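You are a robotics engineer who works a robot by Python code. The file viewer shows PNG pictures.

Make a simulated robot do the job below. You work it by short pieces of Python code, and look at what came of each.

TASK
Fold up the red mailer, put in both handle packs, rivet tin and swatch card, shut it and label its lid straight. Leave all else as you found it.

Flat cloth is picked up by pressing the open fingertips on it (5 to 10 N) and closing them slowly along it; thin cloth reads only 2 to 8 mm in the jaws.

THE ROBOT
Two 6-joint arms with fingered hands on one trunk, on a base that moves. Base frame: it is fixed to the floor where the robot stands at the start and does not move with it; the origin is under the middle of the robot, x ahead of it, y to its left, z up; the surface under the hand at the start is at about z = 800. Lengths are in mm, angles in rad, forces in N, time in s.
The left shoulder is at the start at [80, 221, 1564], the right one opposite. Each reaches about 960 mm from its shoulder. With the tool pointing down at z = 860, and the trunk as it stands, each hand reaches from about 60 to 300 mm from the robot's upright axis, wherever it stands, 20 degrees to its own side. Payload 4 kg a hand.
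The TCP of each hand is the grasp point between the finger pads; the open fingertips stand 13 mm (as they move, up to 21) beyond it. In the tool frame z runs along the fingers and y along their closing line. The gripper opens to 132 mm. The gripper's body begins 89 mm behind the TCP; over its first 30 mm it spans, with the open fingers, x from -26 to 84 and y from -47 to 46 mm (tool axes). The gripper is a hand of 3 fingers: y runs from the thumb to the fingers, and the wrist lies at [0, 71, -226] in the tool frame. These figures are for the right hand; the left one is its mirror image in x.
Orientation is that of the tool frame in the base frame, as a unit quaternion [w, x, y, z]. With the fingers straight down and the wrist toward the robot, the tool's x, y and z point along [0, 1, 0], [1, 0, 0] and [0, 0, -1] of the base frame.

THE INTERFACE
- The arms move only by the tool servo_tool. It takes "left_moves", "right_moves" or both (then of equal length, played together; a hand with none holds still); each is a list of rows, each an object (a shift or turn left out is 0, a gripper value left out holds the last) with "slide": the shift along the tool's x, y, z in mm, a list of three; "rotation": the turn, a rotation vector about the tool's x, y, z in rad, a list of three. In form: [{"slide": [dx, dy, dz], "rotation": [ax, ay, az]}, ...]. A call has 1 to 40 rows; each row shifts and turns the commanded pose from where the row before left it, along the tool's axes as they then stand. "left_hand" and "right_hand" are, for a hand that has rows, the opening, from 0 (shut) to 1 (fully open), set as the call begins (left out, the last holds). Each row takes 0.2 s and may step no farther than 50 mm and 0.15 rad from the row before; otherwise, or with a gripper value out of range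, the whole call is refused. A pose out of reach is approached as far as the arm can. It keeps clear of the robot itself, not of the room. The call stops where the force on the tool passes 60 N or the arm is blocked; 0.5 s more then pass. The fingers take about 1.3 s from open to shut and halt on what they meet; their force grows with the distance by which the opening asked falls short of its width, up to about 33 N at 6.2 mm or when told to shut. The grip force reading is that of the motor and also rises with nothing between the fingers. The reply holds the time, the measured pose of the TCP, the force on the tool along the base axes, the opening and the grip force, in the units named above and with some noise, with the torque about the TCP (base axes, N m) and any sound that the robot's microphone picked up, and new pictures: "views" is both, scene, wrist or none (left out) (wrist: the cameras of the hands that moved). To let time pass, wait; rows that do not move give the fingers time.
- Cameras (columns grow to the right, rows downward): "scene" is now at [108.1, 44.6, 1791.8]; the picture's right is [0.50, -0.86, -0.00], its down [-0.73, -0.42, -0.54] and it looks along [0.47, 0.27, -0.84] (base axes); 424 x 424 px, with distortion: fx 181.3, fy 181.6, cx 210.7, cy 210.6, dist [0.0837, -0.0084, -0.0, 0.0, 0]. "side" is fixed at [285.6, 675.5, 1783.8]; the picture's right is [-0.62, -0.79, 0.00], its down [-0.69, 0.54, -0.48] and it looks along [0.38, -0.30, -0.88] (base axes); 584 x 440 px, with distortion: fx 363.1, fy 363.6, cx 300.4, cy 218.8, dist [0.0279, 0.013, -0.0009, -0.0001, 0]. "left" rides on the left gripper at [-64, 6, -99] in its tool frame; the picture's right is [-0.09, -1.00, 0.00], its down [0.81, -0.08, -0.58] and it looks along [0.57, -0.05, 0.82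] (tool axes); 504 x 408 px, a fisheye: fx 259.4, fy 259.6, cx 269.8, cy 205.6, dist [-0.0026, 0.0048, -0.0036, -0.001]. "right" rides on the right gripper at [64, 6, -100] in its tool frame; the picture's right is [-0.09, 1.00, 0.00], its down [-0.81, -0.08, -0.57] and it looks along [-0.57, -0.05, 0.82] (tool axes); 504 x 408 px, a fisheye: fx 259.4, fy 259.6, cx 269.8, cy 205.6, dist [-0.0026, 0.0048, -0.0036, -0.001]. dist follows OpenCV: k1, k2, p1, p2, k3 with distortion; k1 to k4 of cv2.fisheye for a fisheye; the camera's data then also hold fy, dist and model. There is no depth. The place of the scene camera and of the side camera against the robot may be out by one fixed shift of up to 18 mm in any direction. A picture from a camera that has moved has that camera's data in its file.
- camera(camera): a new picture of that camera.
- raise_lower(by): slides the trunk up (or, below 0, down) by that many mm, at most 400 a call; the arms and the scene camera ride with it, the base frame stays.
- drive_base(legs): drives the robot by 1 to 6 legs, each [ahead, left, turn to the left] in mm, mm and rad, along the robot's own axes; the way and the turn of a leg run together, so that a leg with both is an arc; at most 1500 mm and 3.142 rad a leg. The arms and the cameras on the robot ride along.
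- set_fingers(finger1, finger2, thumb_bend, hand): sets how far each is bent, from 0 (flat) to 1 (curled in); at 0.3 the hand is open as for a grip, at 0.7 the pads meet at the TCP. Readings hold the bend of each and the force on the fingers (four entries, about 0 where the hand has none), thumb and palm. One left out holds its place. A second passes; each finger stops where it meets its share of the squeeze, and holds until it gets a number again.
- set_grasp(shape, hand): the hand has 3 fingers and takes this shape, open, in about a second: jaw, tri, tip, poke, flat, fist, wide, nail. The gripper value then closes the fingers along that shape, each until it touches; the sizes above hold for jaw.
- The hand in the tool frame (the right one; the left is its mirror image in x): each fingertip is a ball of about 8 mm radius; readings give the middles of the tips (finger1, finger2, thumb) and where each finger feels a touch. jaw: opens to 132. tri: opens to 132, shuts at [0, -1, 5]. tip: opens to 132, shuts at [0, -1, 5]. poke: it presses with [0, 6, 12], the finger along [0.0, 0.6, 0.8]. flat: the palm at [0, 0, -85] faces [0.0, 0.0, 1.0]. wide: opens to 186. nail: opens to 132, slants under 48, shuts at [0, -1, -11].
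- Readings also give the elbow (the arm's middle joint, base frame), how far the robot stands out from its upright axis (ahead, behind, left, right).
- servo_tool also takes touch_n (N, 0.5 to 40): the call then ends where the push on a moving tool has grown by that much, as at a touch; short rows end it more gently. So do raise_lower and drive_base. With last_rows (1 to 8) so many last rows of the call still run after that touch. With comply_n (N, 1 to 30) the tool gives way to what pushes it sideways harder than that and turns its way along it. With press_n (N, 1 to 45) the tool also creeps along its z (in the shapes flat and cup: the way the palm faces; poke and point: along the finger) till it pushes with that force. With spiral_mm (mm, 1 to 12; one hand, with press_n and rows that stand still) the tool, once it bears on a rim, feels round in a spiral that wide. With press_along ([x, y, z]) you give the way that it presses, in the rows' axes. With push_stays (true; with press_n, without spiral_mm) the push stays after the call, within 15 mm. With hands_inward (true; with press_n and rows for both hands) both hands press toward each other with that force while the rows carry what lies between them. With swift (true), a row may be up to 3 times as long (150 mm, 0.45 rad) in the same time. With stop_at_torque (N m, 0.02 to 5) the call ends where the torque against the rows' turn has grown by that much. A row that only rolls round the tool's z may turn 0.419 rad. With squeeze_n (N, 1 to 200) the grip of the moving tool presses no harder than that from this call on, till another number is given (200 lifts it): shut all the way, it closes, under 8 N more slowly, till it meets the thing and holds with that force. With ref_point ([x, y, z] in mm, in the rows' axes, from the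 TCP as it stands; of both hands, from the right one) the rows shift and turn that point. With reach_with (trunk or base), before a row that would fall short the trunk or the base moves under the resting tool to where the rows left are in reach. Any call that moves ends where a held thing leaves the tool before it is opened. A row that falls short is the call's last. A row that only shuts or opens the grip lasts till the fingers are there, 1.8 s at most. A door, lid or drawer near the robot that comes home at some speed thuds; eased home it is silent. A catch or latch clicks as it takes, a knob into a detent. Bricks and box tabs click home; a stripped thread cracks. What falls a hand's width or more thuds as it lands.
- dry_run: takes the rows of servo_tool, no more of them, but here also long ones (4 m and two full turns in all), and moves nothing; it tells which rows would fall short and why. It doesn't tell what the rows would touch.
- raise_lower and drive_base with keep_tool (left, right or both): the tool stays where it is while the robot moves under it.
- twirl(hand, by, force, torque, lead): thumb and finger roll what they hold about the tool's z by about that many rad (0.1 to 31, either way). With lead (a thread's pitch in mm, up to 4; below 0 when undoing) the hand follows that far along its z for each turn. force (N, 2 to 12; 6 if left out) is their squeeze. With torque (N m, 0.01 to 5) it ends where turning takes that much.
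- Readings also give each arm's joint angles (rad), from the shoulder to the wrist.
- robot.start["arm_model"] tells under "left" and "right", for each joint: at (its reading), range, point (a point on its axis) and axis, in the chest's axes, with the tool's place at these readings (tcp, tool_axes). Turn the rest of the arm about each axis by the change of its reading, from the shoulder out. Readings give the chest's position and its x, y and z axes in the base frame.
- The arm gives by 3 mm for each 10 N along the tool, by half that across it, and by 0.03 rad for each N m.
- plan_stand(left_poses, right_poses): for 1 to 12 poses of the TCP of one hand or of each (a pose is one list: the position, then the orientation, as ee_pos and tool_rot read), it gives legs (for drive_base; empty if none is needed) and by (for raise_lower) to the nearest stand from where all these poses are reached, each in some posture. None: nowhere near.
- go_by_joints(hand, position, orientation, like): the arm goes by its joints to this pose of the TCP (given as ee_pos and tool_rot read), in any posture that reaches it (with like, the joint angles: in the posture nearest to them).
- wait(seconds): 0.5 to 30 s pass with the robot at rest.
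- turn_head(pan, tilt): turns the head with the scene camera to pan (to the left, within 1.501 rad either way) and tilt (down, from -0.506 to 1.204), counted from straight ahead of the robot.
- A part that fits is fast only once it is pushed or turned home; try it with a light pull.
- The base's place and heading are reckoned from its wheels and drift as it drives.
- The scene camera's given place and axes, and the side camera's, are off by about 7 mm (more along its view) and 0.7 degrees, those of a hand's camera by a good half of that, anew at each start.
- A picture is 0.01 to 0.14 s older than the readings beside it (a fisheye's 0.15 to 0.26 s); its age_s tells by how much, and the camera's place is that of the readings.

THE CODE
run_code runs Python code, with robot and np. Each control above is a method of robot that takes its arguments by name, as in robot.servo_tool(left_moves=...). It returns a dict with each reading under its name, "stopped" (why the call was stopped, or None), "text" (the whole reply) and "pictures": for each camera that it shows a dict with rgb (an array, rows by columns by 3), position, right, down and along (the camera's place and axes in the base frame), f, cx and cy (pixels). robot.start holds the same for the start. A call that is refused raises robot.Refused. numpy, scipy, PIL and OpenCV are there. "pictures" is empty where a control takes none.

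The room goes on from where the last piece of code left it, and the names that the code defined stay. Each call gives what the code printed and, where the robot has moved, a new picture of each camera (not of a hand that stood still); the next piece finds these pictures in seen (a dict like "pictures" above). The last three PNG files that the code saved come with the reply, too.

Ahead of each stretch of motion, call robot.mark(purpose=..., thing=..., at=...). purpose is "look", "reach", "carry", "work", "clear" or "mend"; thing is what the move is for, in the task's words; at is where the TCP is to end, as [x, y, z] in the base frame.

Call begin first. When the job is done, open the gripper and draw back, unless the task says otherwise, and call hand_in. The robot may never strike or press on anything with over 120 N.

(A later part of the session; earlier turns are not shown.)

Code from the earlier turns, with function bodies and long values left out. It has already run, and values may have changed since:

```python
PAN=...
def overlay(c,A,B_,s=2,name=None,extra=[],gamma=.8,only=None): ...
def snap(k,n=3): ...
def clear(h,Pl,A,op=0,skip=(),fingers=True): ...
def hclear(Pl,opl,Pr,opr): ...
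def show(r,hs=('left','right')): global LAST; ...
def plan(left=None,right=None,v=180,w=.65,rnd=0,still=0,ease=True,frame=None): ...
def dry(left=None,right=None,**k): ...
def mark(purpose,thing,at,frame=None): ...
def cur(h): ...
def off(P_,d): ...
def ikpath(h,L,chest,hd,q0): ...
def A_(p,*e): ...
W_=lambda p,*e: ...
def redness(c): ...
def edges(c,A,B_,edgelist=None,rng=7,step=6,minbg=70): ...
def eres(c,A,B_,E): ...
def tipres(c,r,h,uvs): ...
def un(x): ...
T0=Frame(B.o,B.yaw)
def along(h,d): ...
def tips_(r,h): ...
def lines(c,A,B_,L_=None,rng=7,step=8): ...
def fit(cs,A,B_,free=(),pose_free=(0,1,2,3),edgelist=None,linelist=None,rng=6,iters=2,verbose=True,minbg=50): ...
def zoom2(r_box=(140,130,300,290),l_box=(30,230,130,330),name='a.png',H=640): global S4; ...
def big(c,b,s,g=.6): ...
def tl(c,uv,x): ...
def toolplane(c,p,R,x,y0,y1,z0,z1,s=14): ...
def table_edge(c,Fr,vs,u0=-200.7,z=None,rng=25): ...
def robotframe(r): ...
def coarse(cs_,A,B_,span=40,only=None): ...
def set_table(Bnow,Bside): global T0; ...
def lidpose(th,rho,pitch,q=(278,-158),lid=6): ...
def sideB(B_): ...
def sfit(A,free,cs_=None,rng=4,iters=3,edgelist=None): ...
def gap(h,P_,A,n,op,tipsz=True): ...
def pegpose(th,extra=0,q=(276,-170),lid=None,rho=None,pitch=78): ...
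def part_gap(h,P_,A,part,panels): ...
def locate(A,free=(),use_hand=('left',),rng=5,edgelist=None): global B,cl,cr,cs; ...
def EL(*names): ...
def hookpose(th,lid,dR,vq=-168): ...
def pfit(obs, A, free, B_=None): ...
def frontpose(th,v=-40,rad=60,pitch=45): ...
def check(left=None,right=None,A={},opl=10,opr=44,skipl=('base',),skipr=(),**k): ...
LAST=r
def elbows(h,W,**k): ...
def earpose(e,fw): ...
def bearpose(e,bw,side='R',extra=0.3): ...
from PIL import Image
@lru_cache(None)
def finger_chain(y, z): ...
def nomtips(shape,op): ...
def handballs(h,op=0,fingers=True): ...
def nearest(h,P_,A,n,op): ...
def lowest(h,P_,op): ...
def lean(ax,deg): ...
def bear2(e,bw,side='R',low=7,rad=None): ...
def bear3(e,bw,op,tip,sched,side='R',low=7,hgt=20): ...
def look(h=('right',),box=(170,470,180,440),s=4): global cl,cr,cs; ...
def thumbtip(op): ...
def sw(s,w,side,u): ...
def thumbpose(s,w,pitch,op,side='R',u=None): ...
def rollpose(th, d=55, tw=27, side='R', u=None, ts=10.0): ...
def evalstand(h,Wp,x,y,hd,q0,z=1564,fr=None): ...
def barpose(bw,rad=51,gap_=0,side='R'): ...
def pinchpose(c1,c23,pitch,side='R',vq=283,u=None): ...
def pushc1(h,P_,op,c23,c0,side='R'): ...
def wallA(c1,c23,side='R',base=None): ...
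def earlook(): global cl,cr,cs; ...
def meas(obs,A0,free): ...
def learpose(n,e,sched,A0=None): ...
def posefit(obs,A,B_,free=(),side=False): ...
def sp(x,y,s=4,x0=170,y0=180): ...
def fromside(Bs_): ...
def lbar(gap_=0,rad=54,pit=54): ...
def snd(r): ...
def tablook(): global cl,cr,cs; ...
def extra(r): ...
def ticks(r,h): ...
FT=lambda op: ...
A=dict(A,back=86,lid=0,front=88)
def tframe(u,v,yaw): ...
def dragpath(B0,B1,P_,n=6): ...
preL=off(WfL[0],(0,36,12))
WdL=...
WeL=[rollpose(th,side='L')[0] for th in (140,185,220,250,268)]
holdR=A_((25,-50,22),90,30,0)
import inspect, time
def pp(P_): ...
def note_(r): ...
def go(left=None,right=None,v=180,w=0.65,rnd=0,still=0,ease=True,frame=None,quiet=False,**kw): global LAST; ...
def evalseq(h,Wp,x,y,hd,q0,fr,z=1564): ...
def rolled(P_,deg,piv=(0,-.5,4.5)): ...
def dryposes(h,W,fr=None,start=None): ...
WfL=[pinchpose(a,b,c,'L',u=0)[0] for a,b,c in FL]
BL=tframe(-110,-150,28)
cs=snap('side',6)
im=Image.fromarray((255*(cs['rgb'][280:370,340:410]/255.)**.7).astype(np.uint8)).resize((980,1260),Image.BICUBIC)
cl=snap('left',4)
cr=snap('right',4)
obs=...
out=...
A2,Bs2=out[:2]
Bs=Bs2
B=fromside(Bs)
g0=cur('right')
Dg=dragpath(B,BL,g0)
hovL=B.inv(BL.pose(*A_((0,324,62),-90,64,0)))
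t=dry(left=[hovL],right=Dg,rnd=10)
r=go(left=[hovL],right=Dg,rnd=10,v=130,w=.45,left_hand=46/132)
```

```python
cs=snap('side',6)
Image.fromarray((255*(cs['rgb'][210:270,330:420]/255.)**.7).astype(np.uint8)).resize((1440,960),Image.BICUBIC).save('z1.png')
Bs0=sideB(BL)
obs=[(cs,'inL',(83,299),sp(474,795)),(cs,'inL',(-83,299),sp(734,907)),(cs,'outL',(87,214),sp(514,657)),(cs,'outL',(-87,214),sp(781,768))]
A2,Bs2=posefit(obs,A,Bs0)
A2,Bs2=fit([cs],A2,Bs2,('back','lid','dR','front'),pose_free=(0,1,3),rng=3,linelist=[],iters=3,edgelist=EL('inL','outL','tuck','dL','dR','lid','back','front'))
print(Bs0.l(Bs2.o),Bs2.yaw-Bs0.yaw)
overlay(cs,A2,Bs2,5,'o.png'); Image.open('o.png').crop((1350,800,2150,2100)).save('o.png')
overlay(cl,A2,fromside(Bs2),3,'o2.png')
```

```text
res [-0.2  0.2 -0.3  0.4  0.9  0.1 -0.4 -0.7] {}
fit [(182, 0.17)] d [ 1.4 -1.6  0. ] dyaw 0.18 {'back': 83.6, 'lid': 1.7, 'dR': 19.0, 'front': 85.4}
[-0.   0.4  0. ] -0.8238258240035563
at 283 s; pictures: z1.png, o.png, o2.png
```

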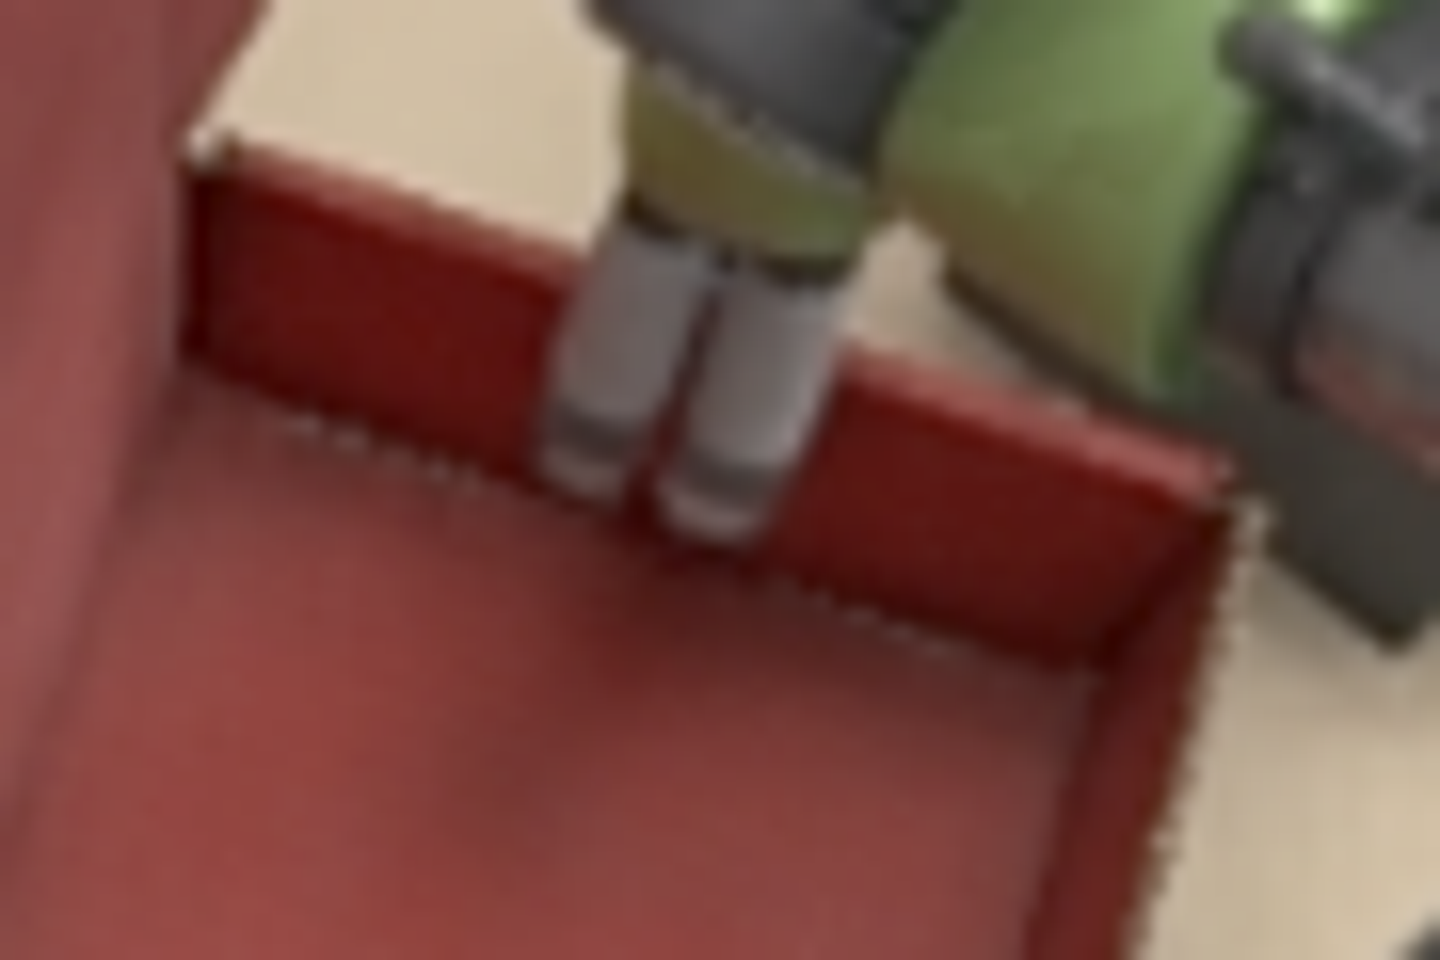

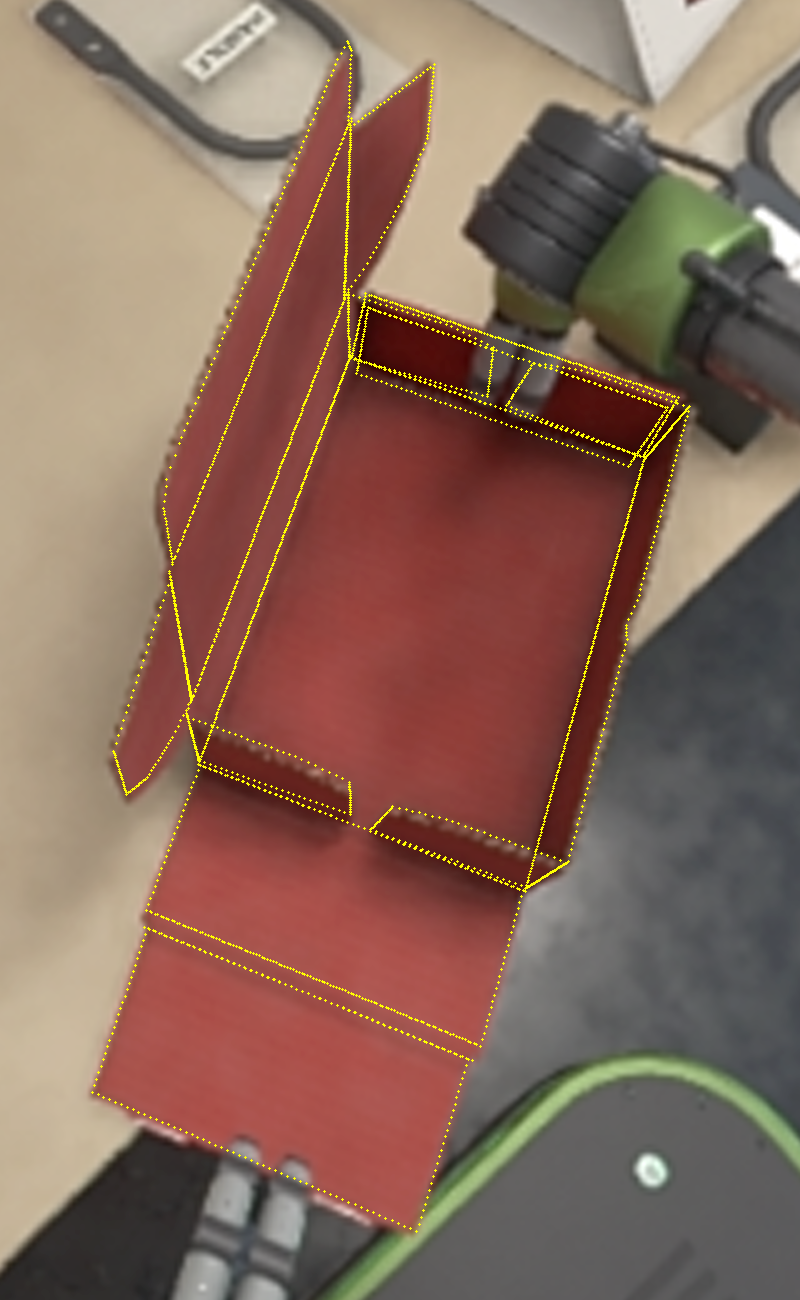

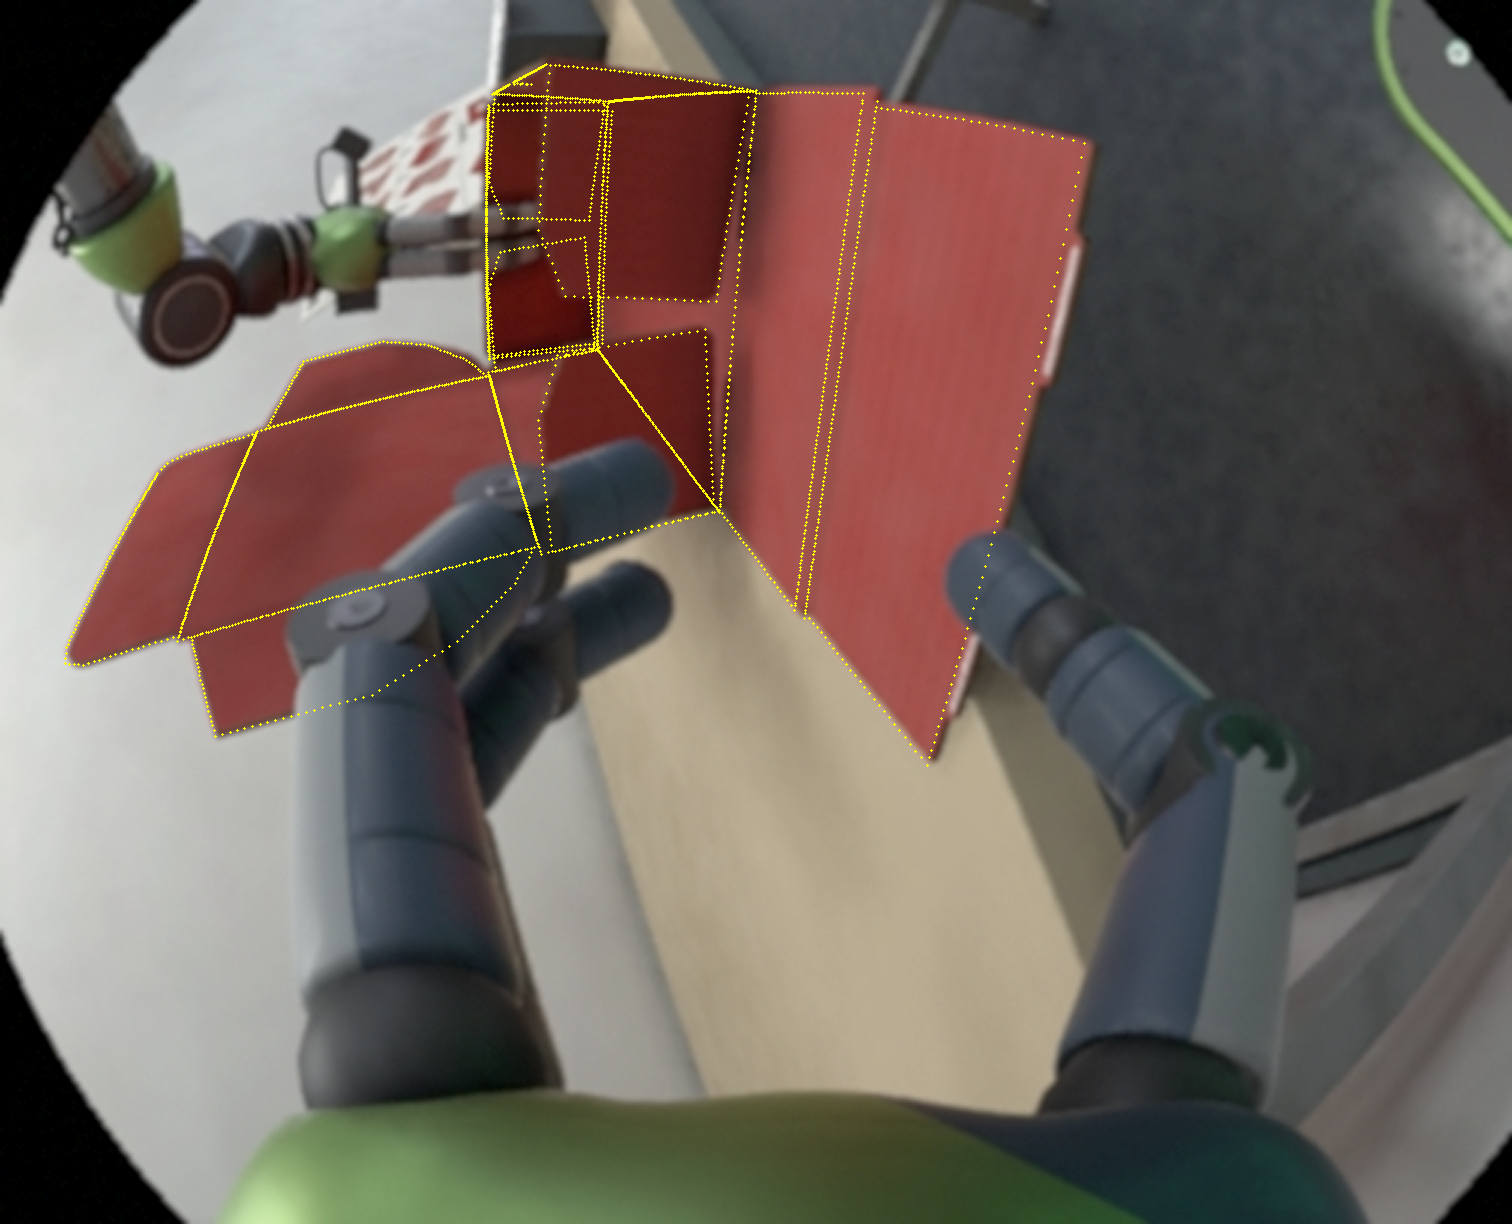

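```python
Bs=Bs2; B=fromside(Bs); A.update({k:round(float(A2[k]),1) for k in ('back','lid','dR','front')})
Al,Bl=fit([cl],A,B,(),pose_free=(0,1,2,3),rng=8,linelist=[],iters=3,edgelist=EL('inL','outL','strL','tuck','dL','back','front'))
print(B.l(Bl.o),Bl.yaw-B.yaw)
g0=cur('right'); print(pp(g0),pp(cur('left')))
print(lowest('right',holdR,8))
R1=[off(g0,(0,0,46)),A_((18,-85,108),90,20,0)]
R2=[A_((25,-52,70),90,30,0),holdR]
check([preL],R1,A,46,42,skipl=(),rnd=15,v=150)
for P_ in R2: print(clear('right',P_,A,8))
for P_ in (preL,WfL[0]): print(clear('left',P_,A,46))
```

```text
fit [(34, 0.25)] d [ 3.8 -0.4 -0. ] dyaw 1.20 {}
[ 3.8 -0.4 -0. ] 1.1994156021214586
([-1.1, -133.2, 58.0], 'y', [-0.0, 0.99, 0.14], 'z', [-0.0, 0.14, -0.99]) ([-4.6, 323.5, 62.0], 'y', [0.01, -0.44, 0.9], 'z', [0.01, -0.9, -0.44])
(3.6, 'thd')
L [(27, 'thd', 'inL'), (25, 'thd', 'inL')]
R [(12, 'f1d', 'inR'), (3, 'thd', 'inR')]
hands (352, 'f1d', 'f1d')
left 0.74/1 0.76/1 0.79/1 0.82/1 0.83/1 [0.54, -0.32, 0.0, 1.3, 0.53, -1.05, -1.87]
right 0.86/5 0.79/5 0.73/5 0.69/5 0.67/5 [-0.06, 0.26, 0.0, 1.22, -0.32, -1.34, -1.99]
[(2, 'thp', 'inR'), (2, 'thp', 'strR')]
[(-6, 'thp', 'inR'), (-6, 'thp', 'strR')]
[(27, 'thd', 'inL'), (31, 'wrist', 'wallL')]
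[(19, 'f1d', 'inL'), (50, 'f1d', 'strL')]
at 283 s; pictures: none, as the robot has not moved
```

```python
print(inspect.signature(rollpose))
rl=[rollpose(th,side='L',u=0) for th in (138,185,222,250)]
print([round(o) for _,o,_ in rl])
Lseq=[(WdL[-1],100)]+[(P_,o) for P_,o,_ in rl]+[(WeL[-1],10),(A_((0,127,92),-90,12,0),30),(WfL[-1],3),(WfL[-3],3)]
best=[]
for u in (0,20,35):
  for v in (-50,-40,-30,-20):
    for yaw in (70,90,110):
      for pit in (20,26,32):
        for ro in (0,-12,12):
            P_=A_((u,v,22),yaw,pit,ro)
            c=clear('right',P_,wallA(90,95,'L'),8,skip=('base',))[0][0]
            if c<12: continue
            hc=min(hclear(a,o,P_,8)[0] for a,o in Lseq)
            m=evalseq('right',[P_],-36.3,454.3,0,LAST['right_joint angles'],B)[0][0]
            best.append((min(c,hc-12),c,hc,m,u,v,yaw,pit,ro))
best.sort(reverse=True)
for b in best[:15]: print(b)
```

```text
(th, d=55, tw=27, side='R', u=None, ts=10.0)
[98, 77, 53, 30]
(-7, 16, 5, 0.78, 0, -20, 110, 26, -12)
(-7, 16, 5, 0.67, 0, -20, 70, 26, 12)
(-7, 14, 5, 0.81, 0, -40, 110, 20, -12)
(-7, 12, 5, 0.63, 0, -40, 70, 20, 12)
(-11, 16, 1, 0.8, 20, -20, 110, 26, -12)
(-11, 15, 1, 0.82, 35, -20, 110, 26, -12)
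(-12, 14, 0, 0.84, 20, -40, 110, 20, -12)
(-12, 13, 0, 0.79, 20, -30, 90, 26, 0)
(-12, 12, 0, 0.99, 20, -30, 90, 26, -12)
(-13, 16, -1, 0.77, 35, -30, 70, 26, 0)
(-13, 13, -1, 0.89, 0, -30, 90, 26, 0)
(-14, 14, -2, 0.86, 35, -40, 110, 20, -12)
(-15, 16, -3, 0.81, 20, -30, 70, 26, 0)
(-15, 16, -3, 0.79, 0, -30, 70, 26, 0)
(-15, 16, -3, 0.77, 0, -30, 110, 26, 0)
at 283 s; pictures: none, as the robot has not moved
```

```python
for P_ in [holdR,A_((20,-30,22),90,26,0),A_((20,-30,22),90,26,-12)]:
    print([hclear(a,o,P_,8) for a,o in Lseq])
print(pp(A_((20,-30,22),90,26,-12)))
print(finger_chain(12.,4.5),finger_chain(8.,5.))
```

```text
[(121, 'f1d', 'f1p'), (116, 'f1d', 'f1p'), (82, 'f1d', 'f1p'), (87, 'f1m', 'f1m'), (63, 'wrist', 'wrist'), (37, 'wrist', 'wrist'), (105, 'wrist', 'wrist'), (161, 'f1d', 'f1p'), (147, 'wrist', 'wrist')]
[(103, 'f1d', 'f1p'), (95, 'f1d', 'f1p'), (59, 'f1d', 'f1p'), (63, 'f1m', 'f1p'), (26, 'wrist', 'wrist'), (0, 'wrist', 'wrist'), (69, 'wrist', 'wrist'), (131, 'f1p', 'wrist'), (112, 'wrist', 'wrist')]
[(103, 'f1d', 'f2p'), (96, 'f1d', 'f1p'), (58, 'f1d', 'f1p'), (62, 'f1m', 'f1p'), (25, 'wrist', 'wrist'), (0, 'wrist', 'wrist'), (70, 'wrist', 'wrist'), (128, 'f2p', 'wrist'), (112, 'wrist', 'wrist')]
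([20.0, -30.0, 22.0], 'y', [0.0, 0.9, 0.44], 'z', [0.21, 0.43, -0.88])
[[ 24.  -95. ]
 [ 42.3 -39.5]
 [ 24.  -10.2]
 [ 12.    4.5]] [[ 24.  -95. ]
 [ 39.  -38.5]
 [ 20.2  -9.6]
 [  8.    5. ]]
at 283 s; pictures: none, as the robot has not moved
```

```python
holdR=A_((20,-31,22),90,26,0)
R1=[A_((0,-129,112),90,10,0),A_((12,-75,122),90,18,0)]
R2=[A_((20,-33,85),90,26,0),off(holdR,(0,0,-2))]
S_=plan(right=R1+R2,rnd=18)['right']
print([clear('right',B.inv(p),A,42 if i<7 else 8,skip=('base',))[0] for i,p in enumerate(S_)])
t=dry(left=[preL,WfL[0]],right=R1+R2,rnd=15); print(t); assert 'every row' in t
mark('reach','red mailer (floor, to hold it; left flap)',holdR[0])
r=go(left=[preL],right=R1,rnd=18,v=150,right_hand=42/132)
r=go(left=[off(WfL[0],(0,0,0))],right=R2,rnd=18,v=150,right_hand=8/132)
look(box=(230,470,150,440))
```

```text
[(10, 'f1d', 'inR'), (20, 'thd', 'outR'), (15, 'thd', 'outR'), (23, 'thd', 'inR'), (21, 'thm', 'inR'), (12, 'thp', 'inR'), (13, 'thp', 'inR'), (11, 'body', 'inR')]
every row is in reach
left fingertips at the last pose, as now bent (base frame): [[300.0, 558.0, 833.0], [321.0, 570.0, 832.0], [296.0, 588.0, 776.0]]
right fingertips at the last pose, as now bent (base frame): [[465.0, 322.0, 819.0], [486.0, 334.0, 819.0], [485.0, 311.0, 812.0]]
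t 285.0 stopped: None {}
left uvw [ -0.5 323.3  16.2] ypr [-88.1  65.9  -1.7] cmd-meas [ 0.5 -0.4 -0.5] F [-0.2  0.6  0.4] op 44.9 gf 0.1 ff [0.0, 0.0, 0.0, 0.1, 0.0, 0.0]
right uvw [ 14.5 -71.8 120.2] ypr [89.7 17.3  0.9] cmd-meas [-2.5 -3.2  1.8] F [-0.7  1.1  0.2] op 41.2 gf 0.1 ff [0.1, 0.0, 0.0, 0.0, 0.0, 0.1]
t 286.5 stopped: None {}
left uvw [ -3.7 287.8   2.1] ypr [-88.   66.   -1.8] cmd-meas [ 3.7 -0.9  1.6] F [ 0.3 -0.2  0.4] op 44.9 gf 0.0 ff [0.1, 0.1, 0.0, 0.0, 0.0, 0.0]
right uvw [ 21.  -28.6  17.4] ypr [89.7 25.5  0.7] cmd-meas [-1.  -2.4  2.6] F [-0.3 -0.4  3.4] op 7.1 gf 0.0 ff [0.0, 0.1, 0.0, 0.0, 4.0, 0.0]
at 287 s; pictures: scene, right, left, side, s.png, h.png
```

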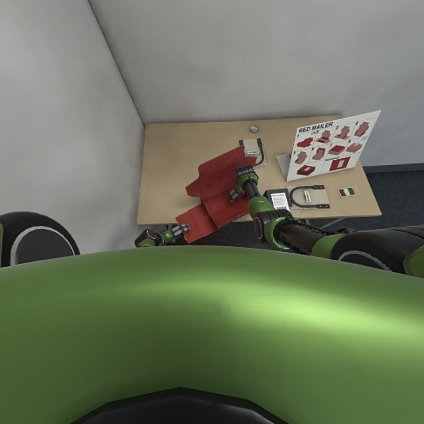

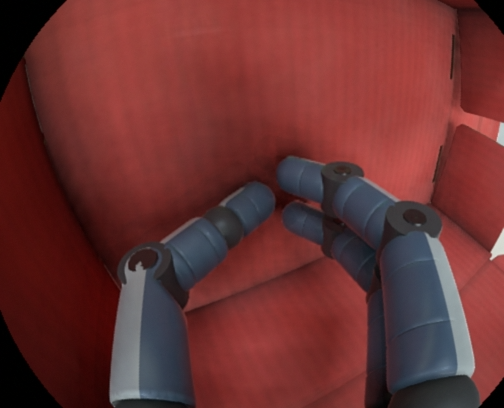

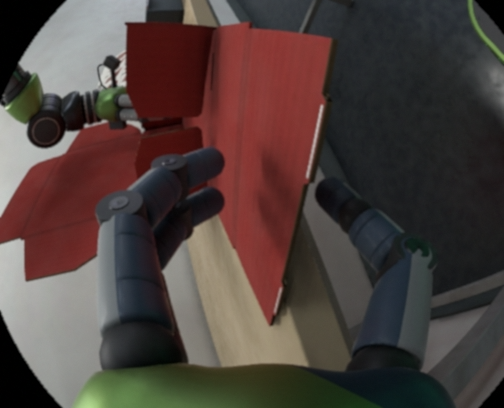

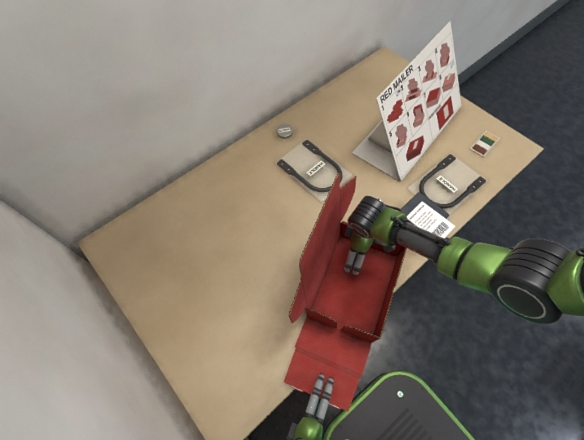

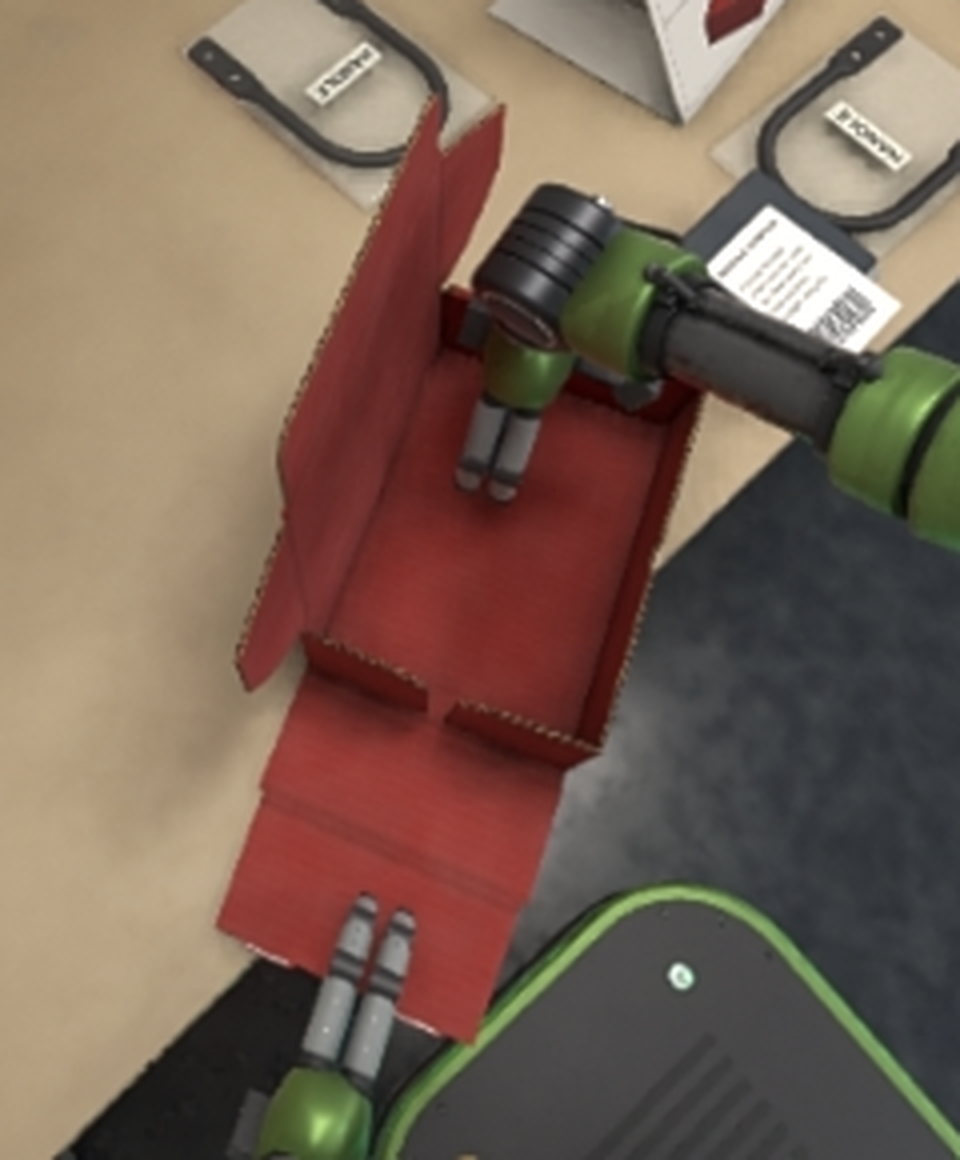

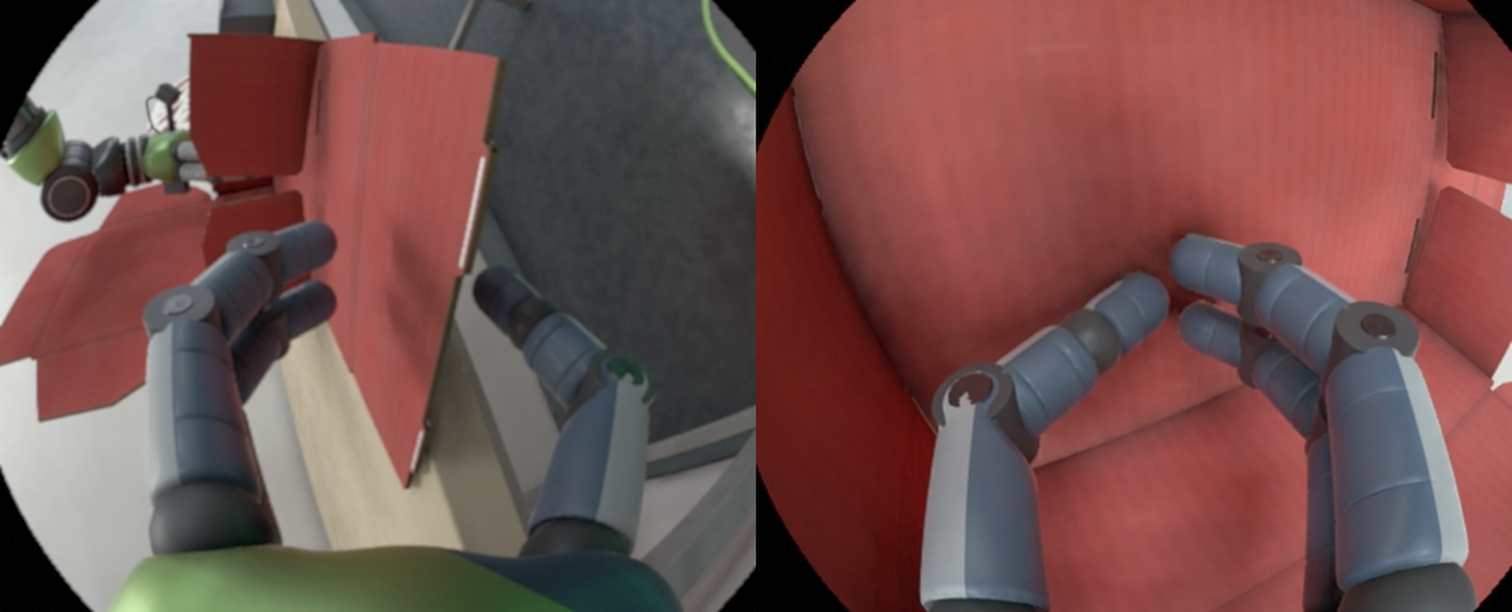

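```python
def sp2(x,y): return sp(x,y,4,230,150)
obs=[(cs,'inL',(83,299),sp2(217,924)),(cs,'inL',(-83,299),sp2(474,1046)),(cs,'outL',(87,214),sp2(260,787))]
A2,Bs2=posefit(obs,A,Bs)
A2,Bs2=fit([cs],A2,Bs2,('back','lid','dR','front'),pose_free=(0,1,3),rng=3,linelist=[],iters=3,edgelist=EL('inL','outL','tuck','dL','dR','lid','back','front'))
print(Bs.l(Bs2.o),Bs2.yaw-Bs.yaw)
Bs=Bs2; B=fromside(Bs); A.update({k:round(float(A2[k]),1) for k in ('back','lid','dR','front')})
overlay(cl,A,B,2,'o2.png'); overlay(cr,A,B,2,'o3.png')
Image.fromarray((255*(cr['rgb'][30:330,0:160]/255.)**.6).astype(np.uint8)).resize((640,1200),Image.BICUBIC).save('z3.png')
print(pp(cur('left')),pp(cur('right')),T0.l(B.o),B.yaw-T0.yaw)
```

```text
res [-0.5  0.4 -0.2 -0.4  0.7  0. ] {}
fit [(172, 0.13)] d [1.  0.3 0. ] dyaw 0.19 {'back': 85.5, 'lid': -0.0, 'dR': 15.9, 'front': 85.8}
[ 2.1 12.5  0. ] -1.1080415916677424
([-7.4, 274.3, 3.8], 'y', [0.01, -0.41, 0.91], 'z', [0.02, -0.91, -0.41]) ([18.7, -43.2, 20.0], 'y', [-0.02, 0.9, 0.44], 'z', [-0.01, 0.44, -0.9]) [-114.1 -137.5    0. ] 26.0681325843287
at 287 s; pictures: o2.png, o3.png, z3.png
```

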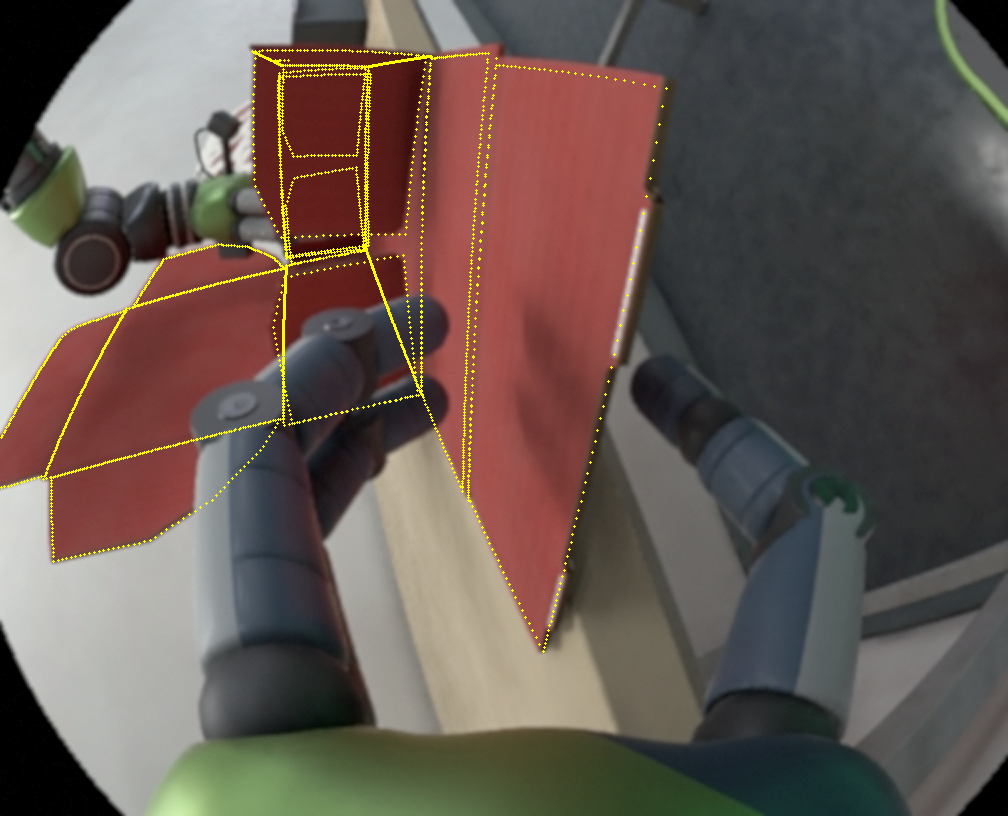

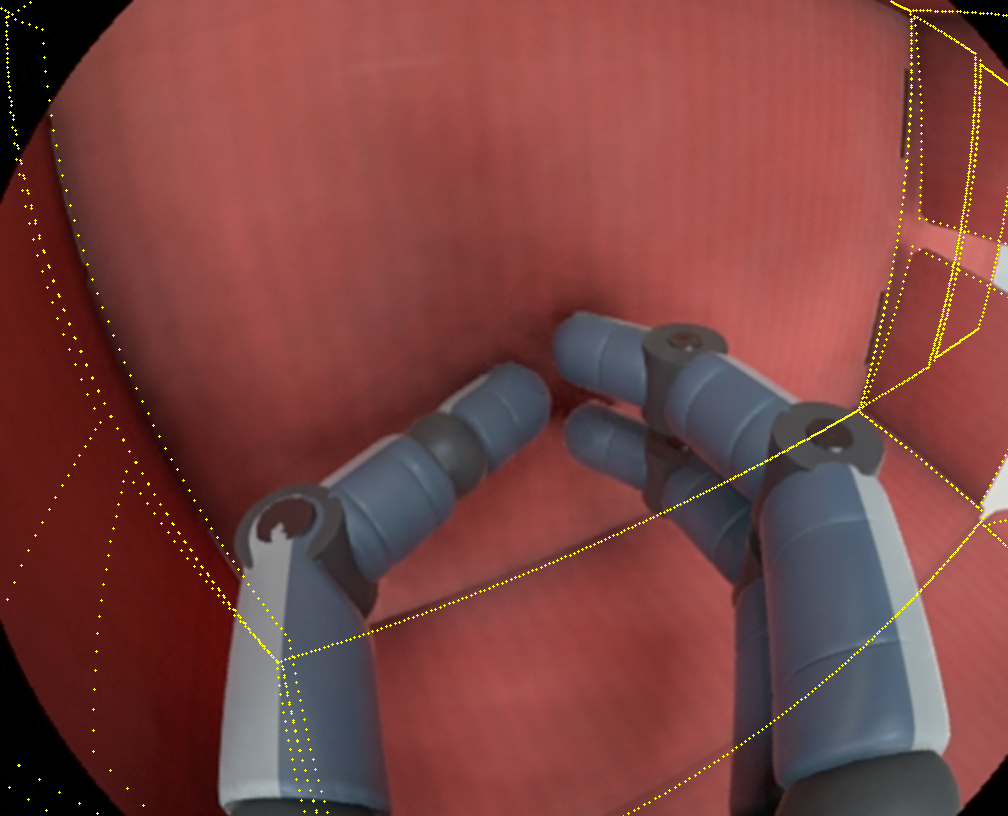

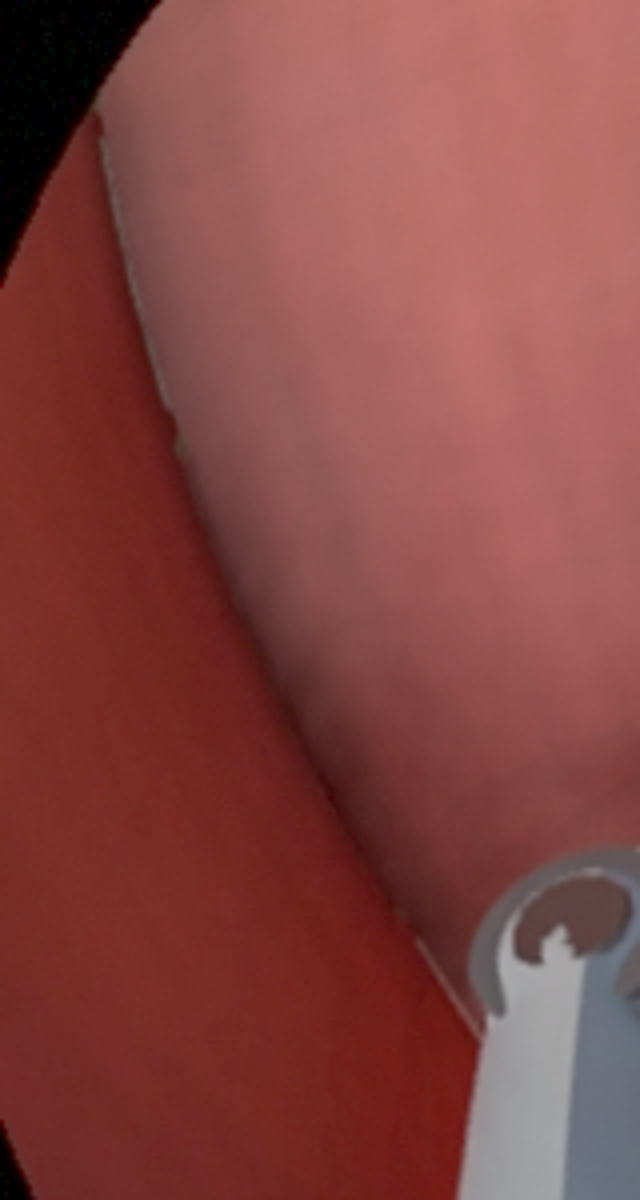

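```python
mark('work','red mailer (hold its floor down)',cur('right')[0])
r=go(right=[cur('right')],still=5,press_n=24,press_along=list(cur('right')[1].T@np.array([0,0,-1.])),push_stays=True)
print(r['right_finger forces'],r.get('right_touch'))
mark('reach','red mailer (left flap edge)',WfL[0][0])
r=go(left=[WfL[0]],still=3,left_hand=0,squeeze_n=18)
print(r['left_fingertips'],r.get('left_touch'))
seqL=WfL[1:]
print(dry(left=seqL))
```

```text
t 288.6 stopped: None {}
left uvw [-11.3 275.7   4. ] ypr [-87.5  66.2  -1.4] cmd-meas [ 3.9 -1.4 -0.3] F [ 0.4  0.8 -0.2] op 44.9 gf 0.0 ff [0.0, 0.0, 0.0, 0.0, 0.0, 0.0]
right uvw [ 21.3 -41.7  15.7] ypr [90.9 25.5  0.6] cmd-meas [-2.6 -1.4  4.3] F [-7.7  2.7 28.5] op 8.0 gf 0.1 ff [0.1, 0.0, 0.1, 0.1, 28.5, 0.0]
[0.1, 0.0, 0.1, 0.1, 28.5, 0.0] [None, None, [-3.1, -7.1, 12.3]]
t 290.3 stopped: None {}
left uvw [ -2.9 290.5   4.7] ypr [-88.   66.1  -2.2] cmd-meas [ 2.9 -3.6 -1. ] F [ 0.8 -1.8 -0.1] op 0.1 gf 18.4 ff [2.0, 1.9, 0.0, 0.1, 3.9, 0.0]
right uvw [ 21.2 -38.3  18.6] ypr [91.  25.5  0.6] cmd-meas [-2.4 -4.8  1.4] F [-5.   8.4 25.3] op 8.5 gf 0.1 ff [0.1, 0.0, 0.0, 0.0, 25.1, 0.0]
[[-12.4, 8.9, 6.3], [11.6, 9.6, 5.7], [-0.2, -8.8, 4.9]] [[-11.3, 3.4, 8.3], [11.8, 4.0, 8.5], [0.0, -2.1, 1.9]]
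every row is in reach
left fingertips at the last pose, as now bent (base frame): [[366.0, 458.0, 939.0], [388.0, 469.0, 939.0], [368.0, 479.0, 934.0]]
at 290 s; pictures: scene, left, side
```

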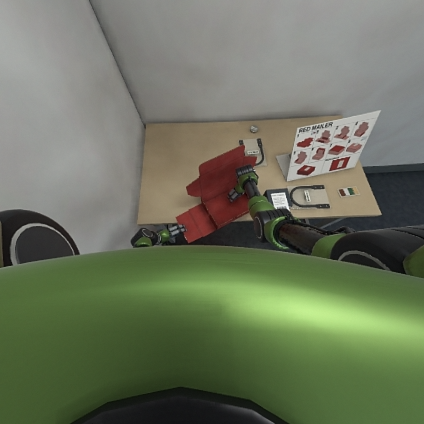

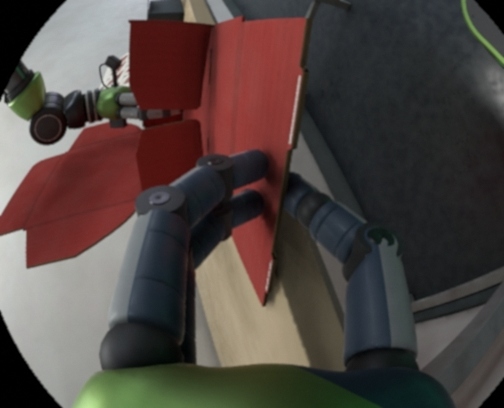

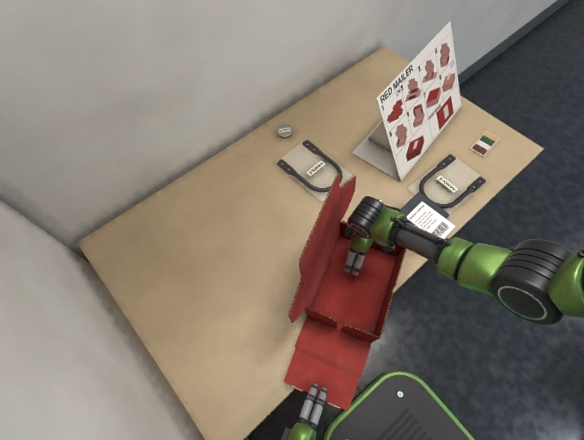

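```python
r=note_(robot.wait(seconds=0.5)); show(r); print(r['left_fingertips'],r.get('left_touch'),r['chest position'],r['chest axes'],r['robot x, y, heading'])
```

```text
t 290.8 stopped: None {}
left uvw [ -3.6 289.3   4.5] ypr [-88.   66.3  -2.2] cmd-meas [ 3.6 -2.4 -0.8] F [ 0.5 -2.4  1.3] op 0.1 gf 17.9 ff [8.0, 9.1, 0.0, 0.0, 16.2, 0.0]
right uvw [ 21.2 -38.3  18.6] ypr [91.  25.6  0.4] cmd-meas [-2.4 -4.8  1.4] F [-4.9  8.6 25.2] op 8.5 gf 0.0 ff [0.0, 0.1, 0.0, 0.0, 25.1, 0.1]
[[-11.9, 7.9, 4.9], [12.3, 8.8, 4.4], [-0.4, -6.8, 4.2]] [[-11.1, 3.5, 6.9], [12.8, 4.2, 6.4], [-0.4, -1.4, 2.8]] [-40.0, 454.6, 1564.1] [[1.0, 0.0003, 0.0014], [-0.0003, 1.0, -0.0012], [-0.0014, 0.0012, 1.0]] [-36.3, 454.4, -0.001]
at 291 s; pictures: scene, side
```

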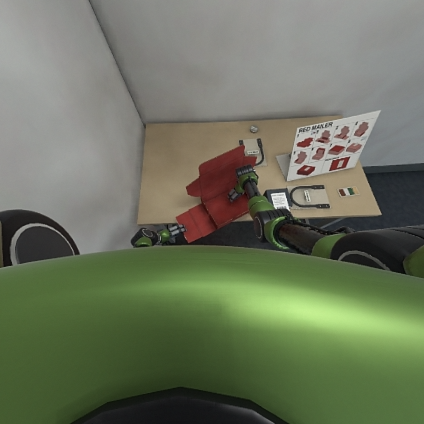

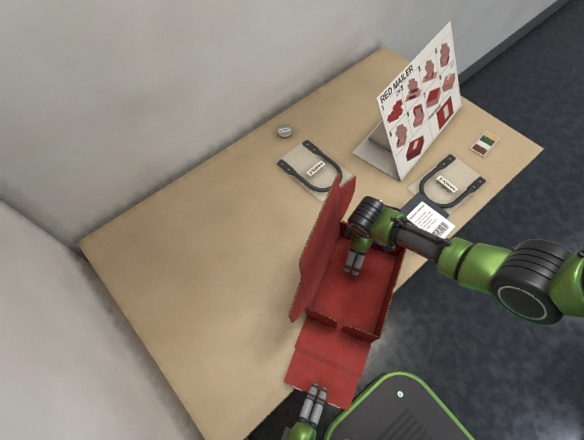

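```python
mark('work','red mailer (left side wall, crease the top folds)',WfL[7][0])
r=go(left=WfL[1:8],v=110,w=.5,rnd=6,squeeze_n=14)
print(r['left_fingertips'],r.get('left_touch'),r['left_torque'])
look(box=(230,470,150,440))
```

```text
t 293.9 stopped: None {}
left uvw [ -1.7 176.5  88.3] ypr [-89.6  10.4  -0.5] cmd-meas [ 1.7 -4.  -2.9] F [-0.4  5.3  1.1] op 1.0 gf 13.7 ff [8.8, 8.7, 0.0, 0.1, 22.8, 0.0]
right uvw [ 21.9 -40.2  20.3] ypr [91.  25.5  0.5] cmd-meas [-3.2 -2.9 -0.3] F [-3.7  2.8 23.3] op 8.2 gf 0.1 ff [0.0, 0.1, 0.0, 0.0, 24.1, 0.0]
[[-11.9, 9.1, 5.2], [12.4, 10.4, 6.2], [-0.5, -6.5, 1.9]] [[-11.9, 4.7, 2.4], [11.2, 4.5, 2.9], [-0.9, -4.3, 10.2]] [0.26, 0.13, 0.02]
at 294 s; pictures: scene, left, side, s.png, h.png
```

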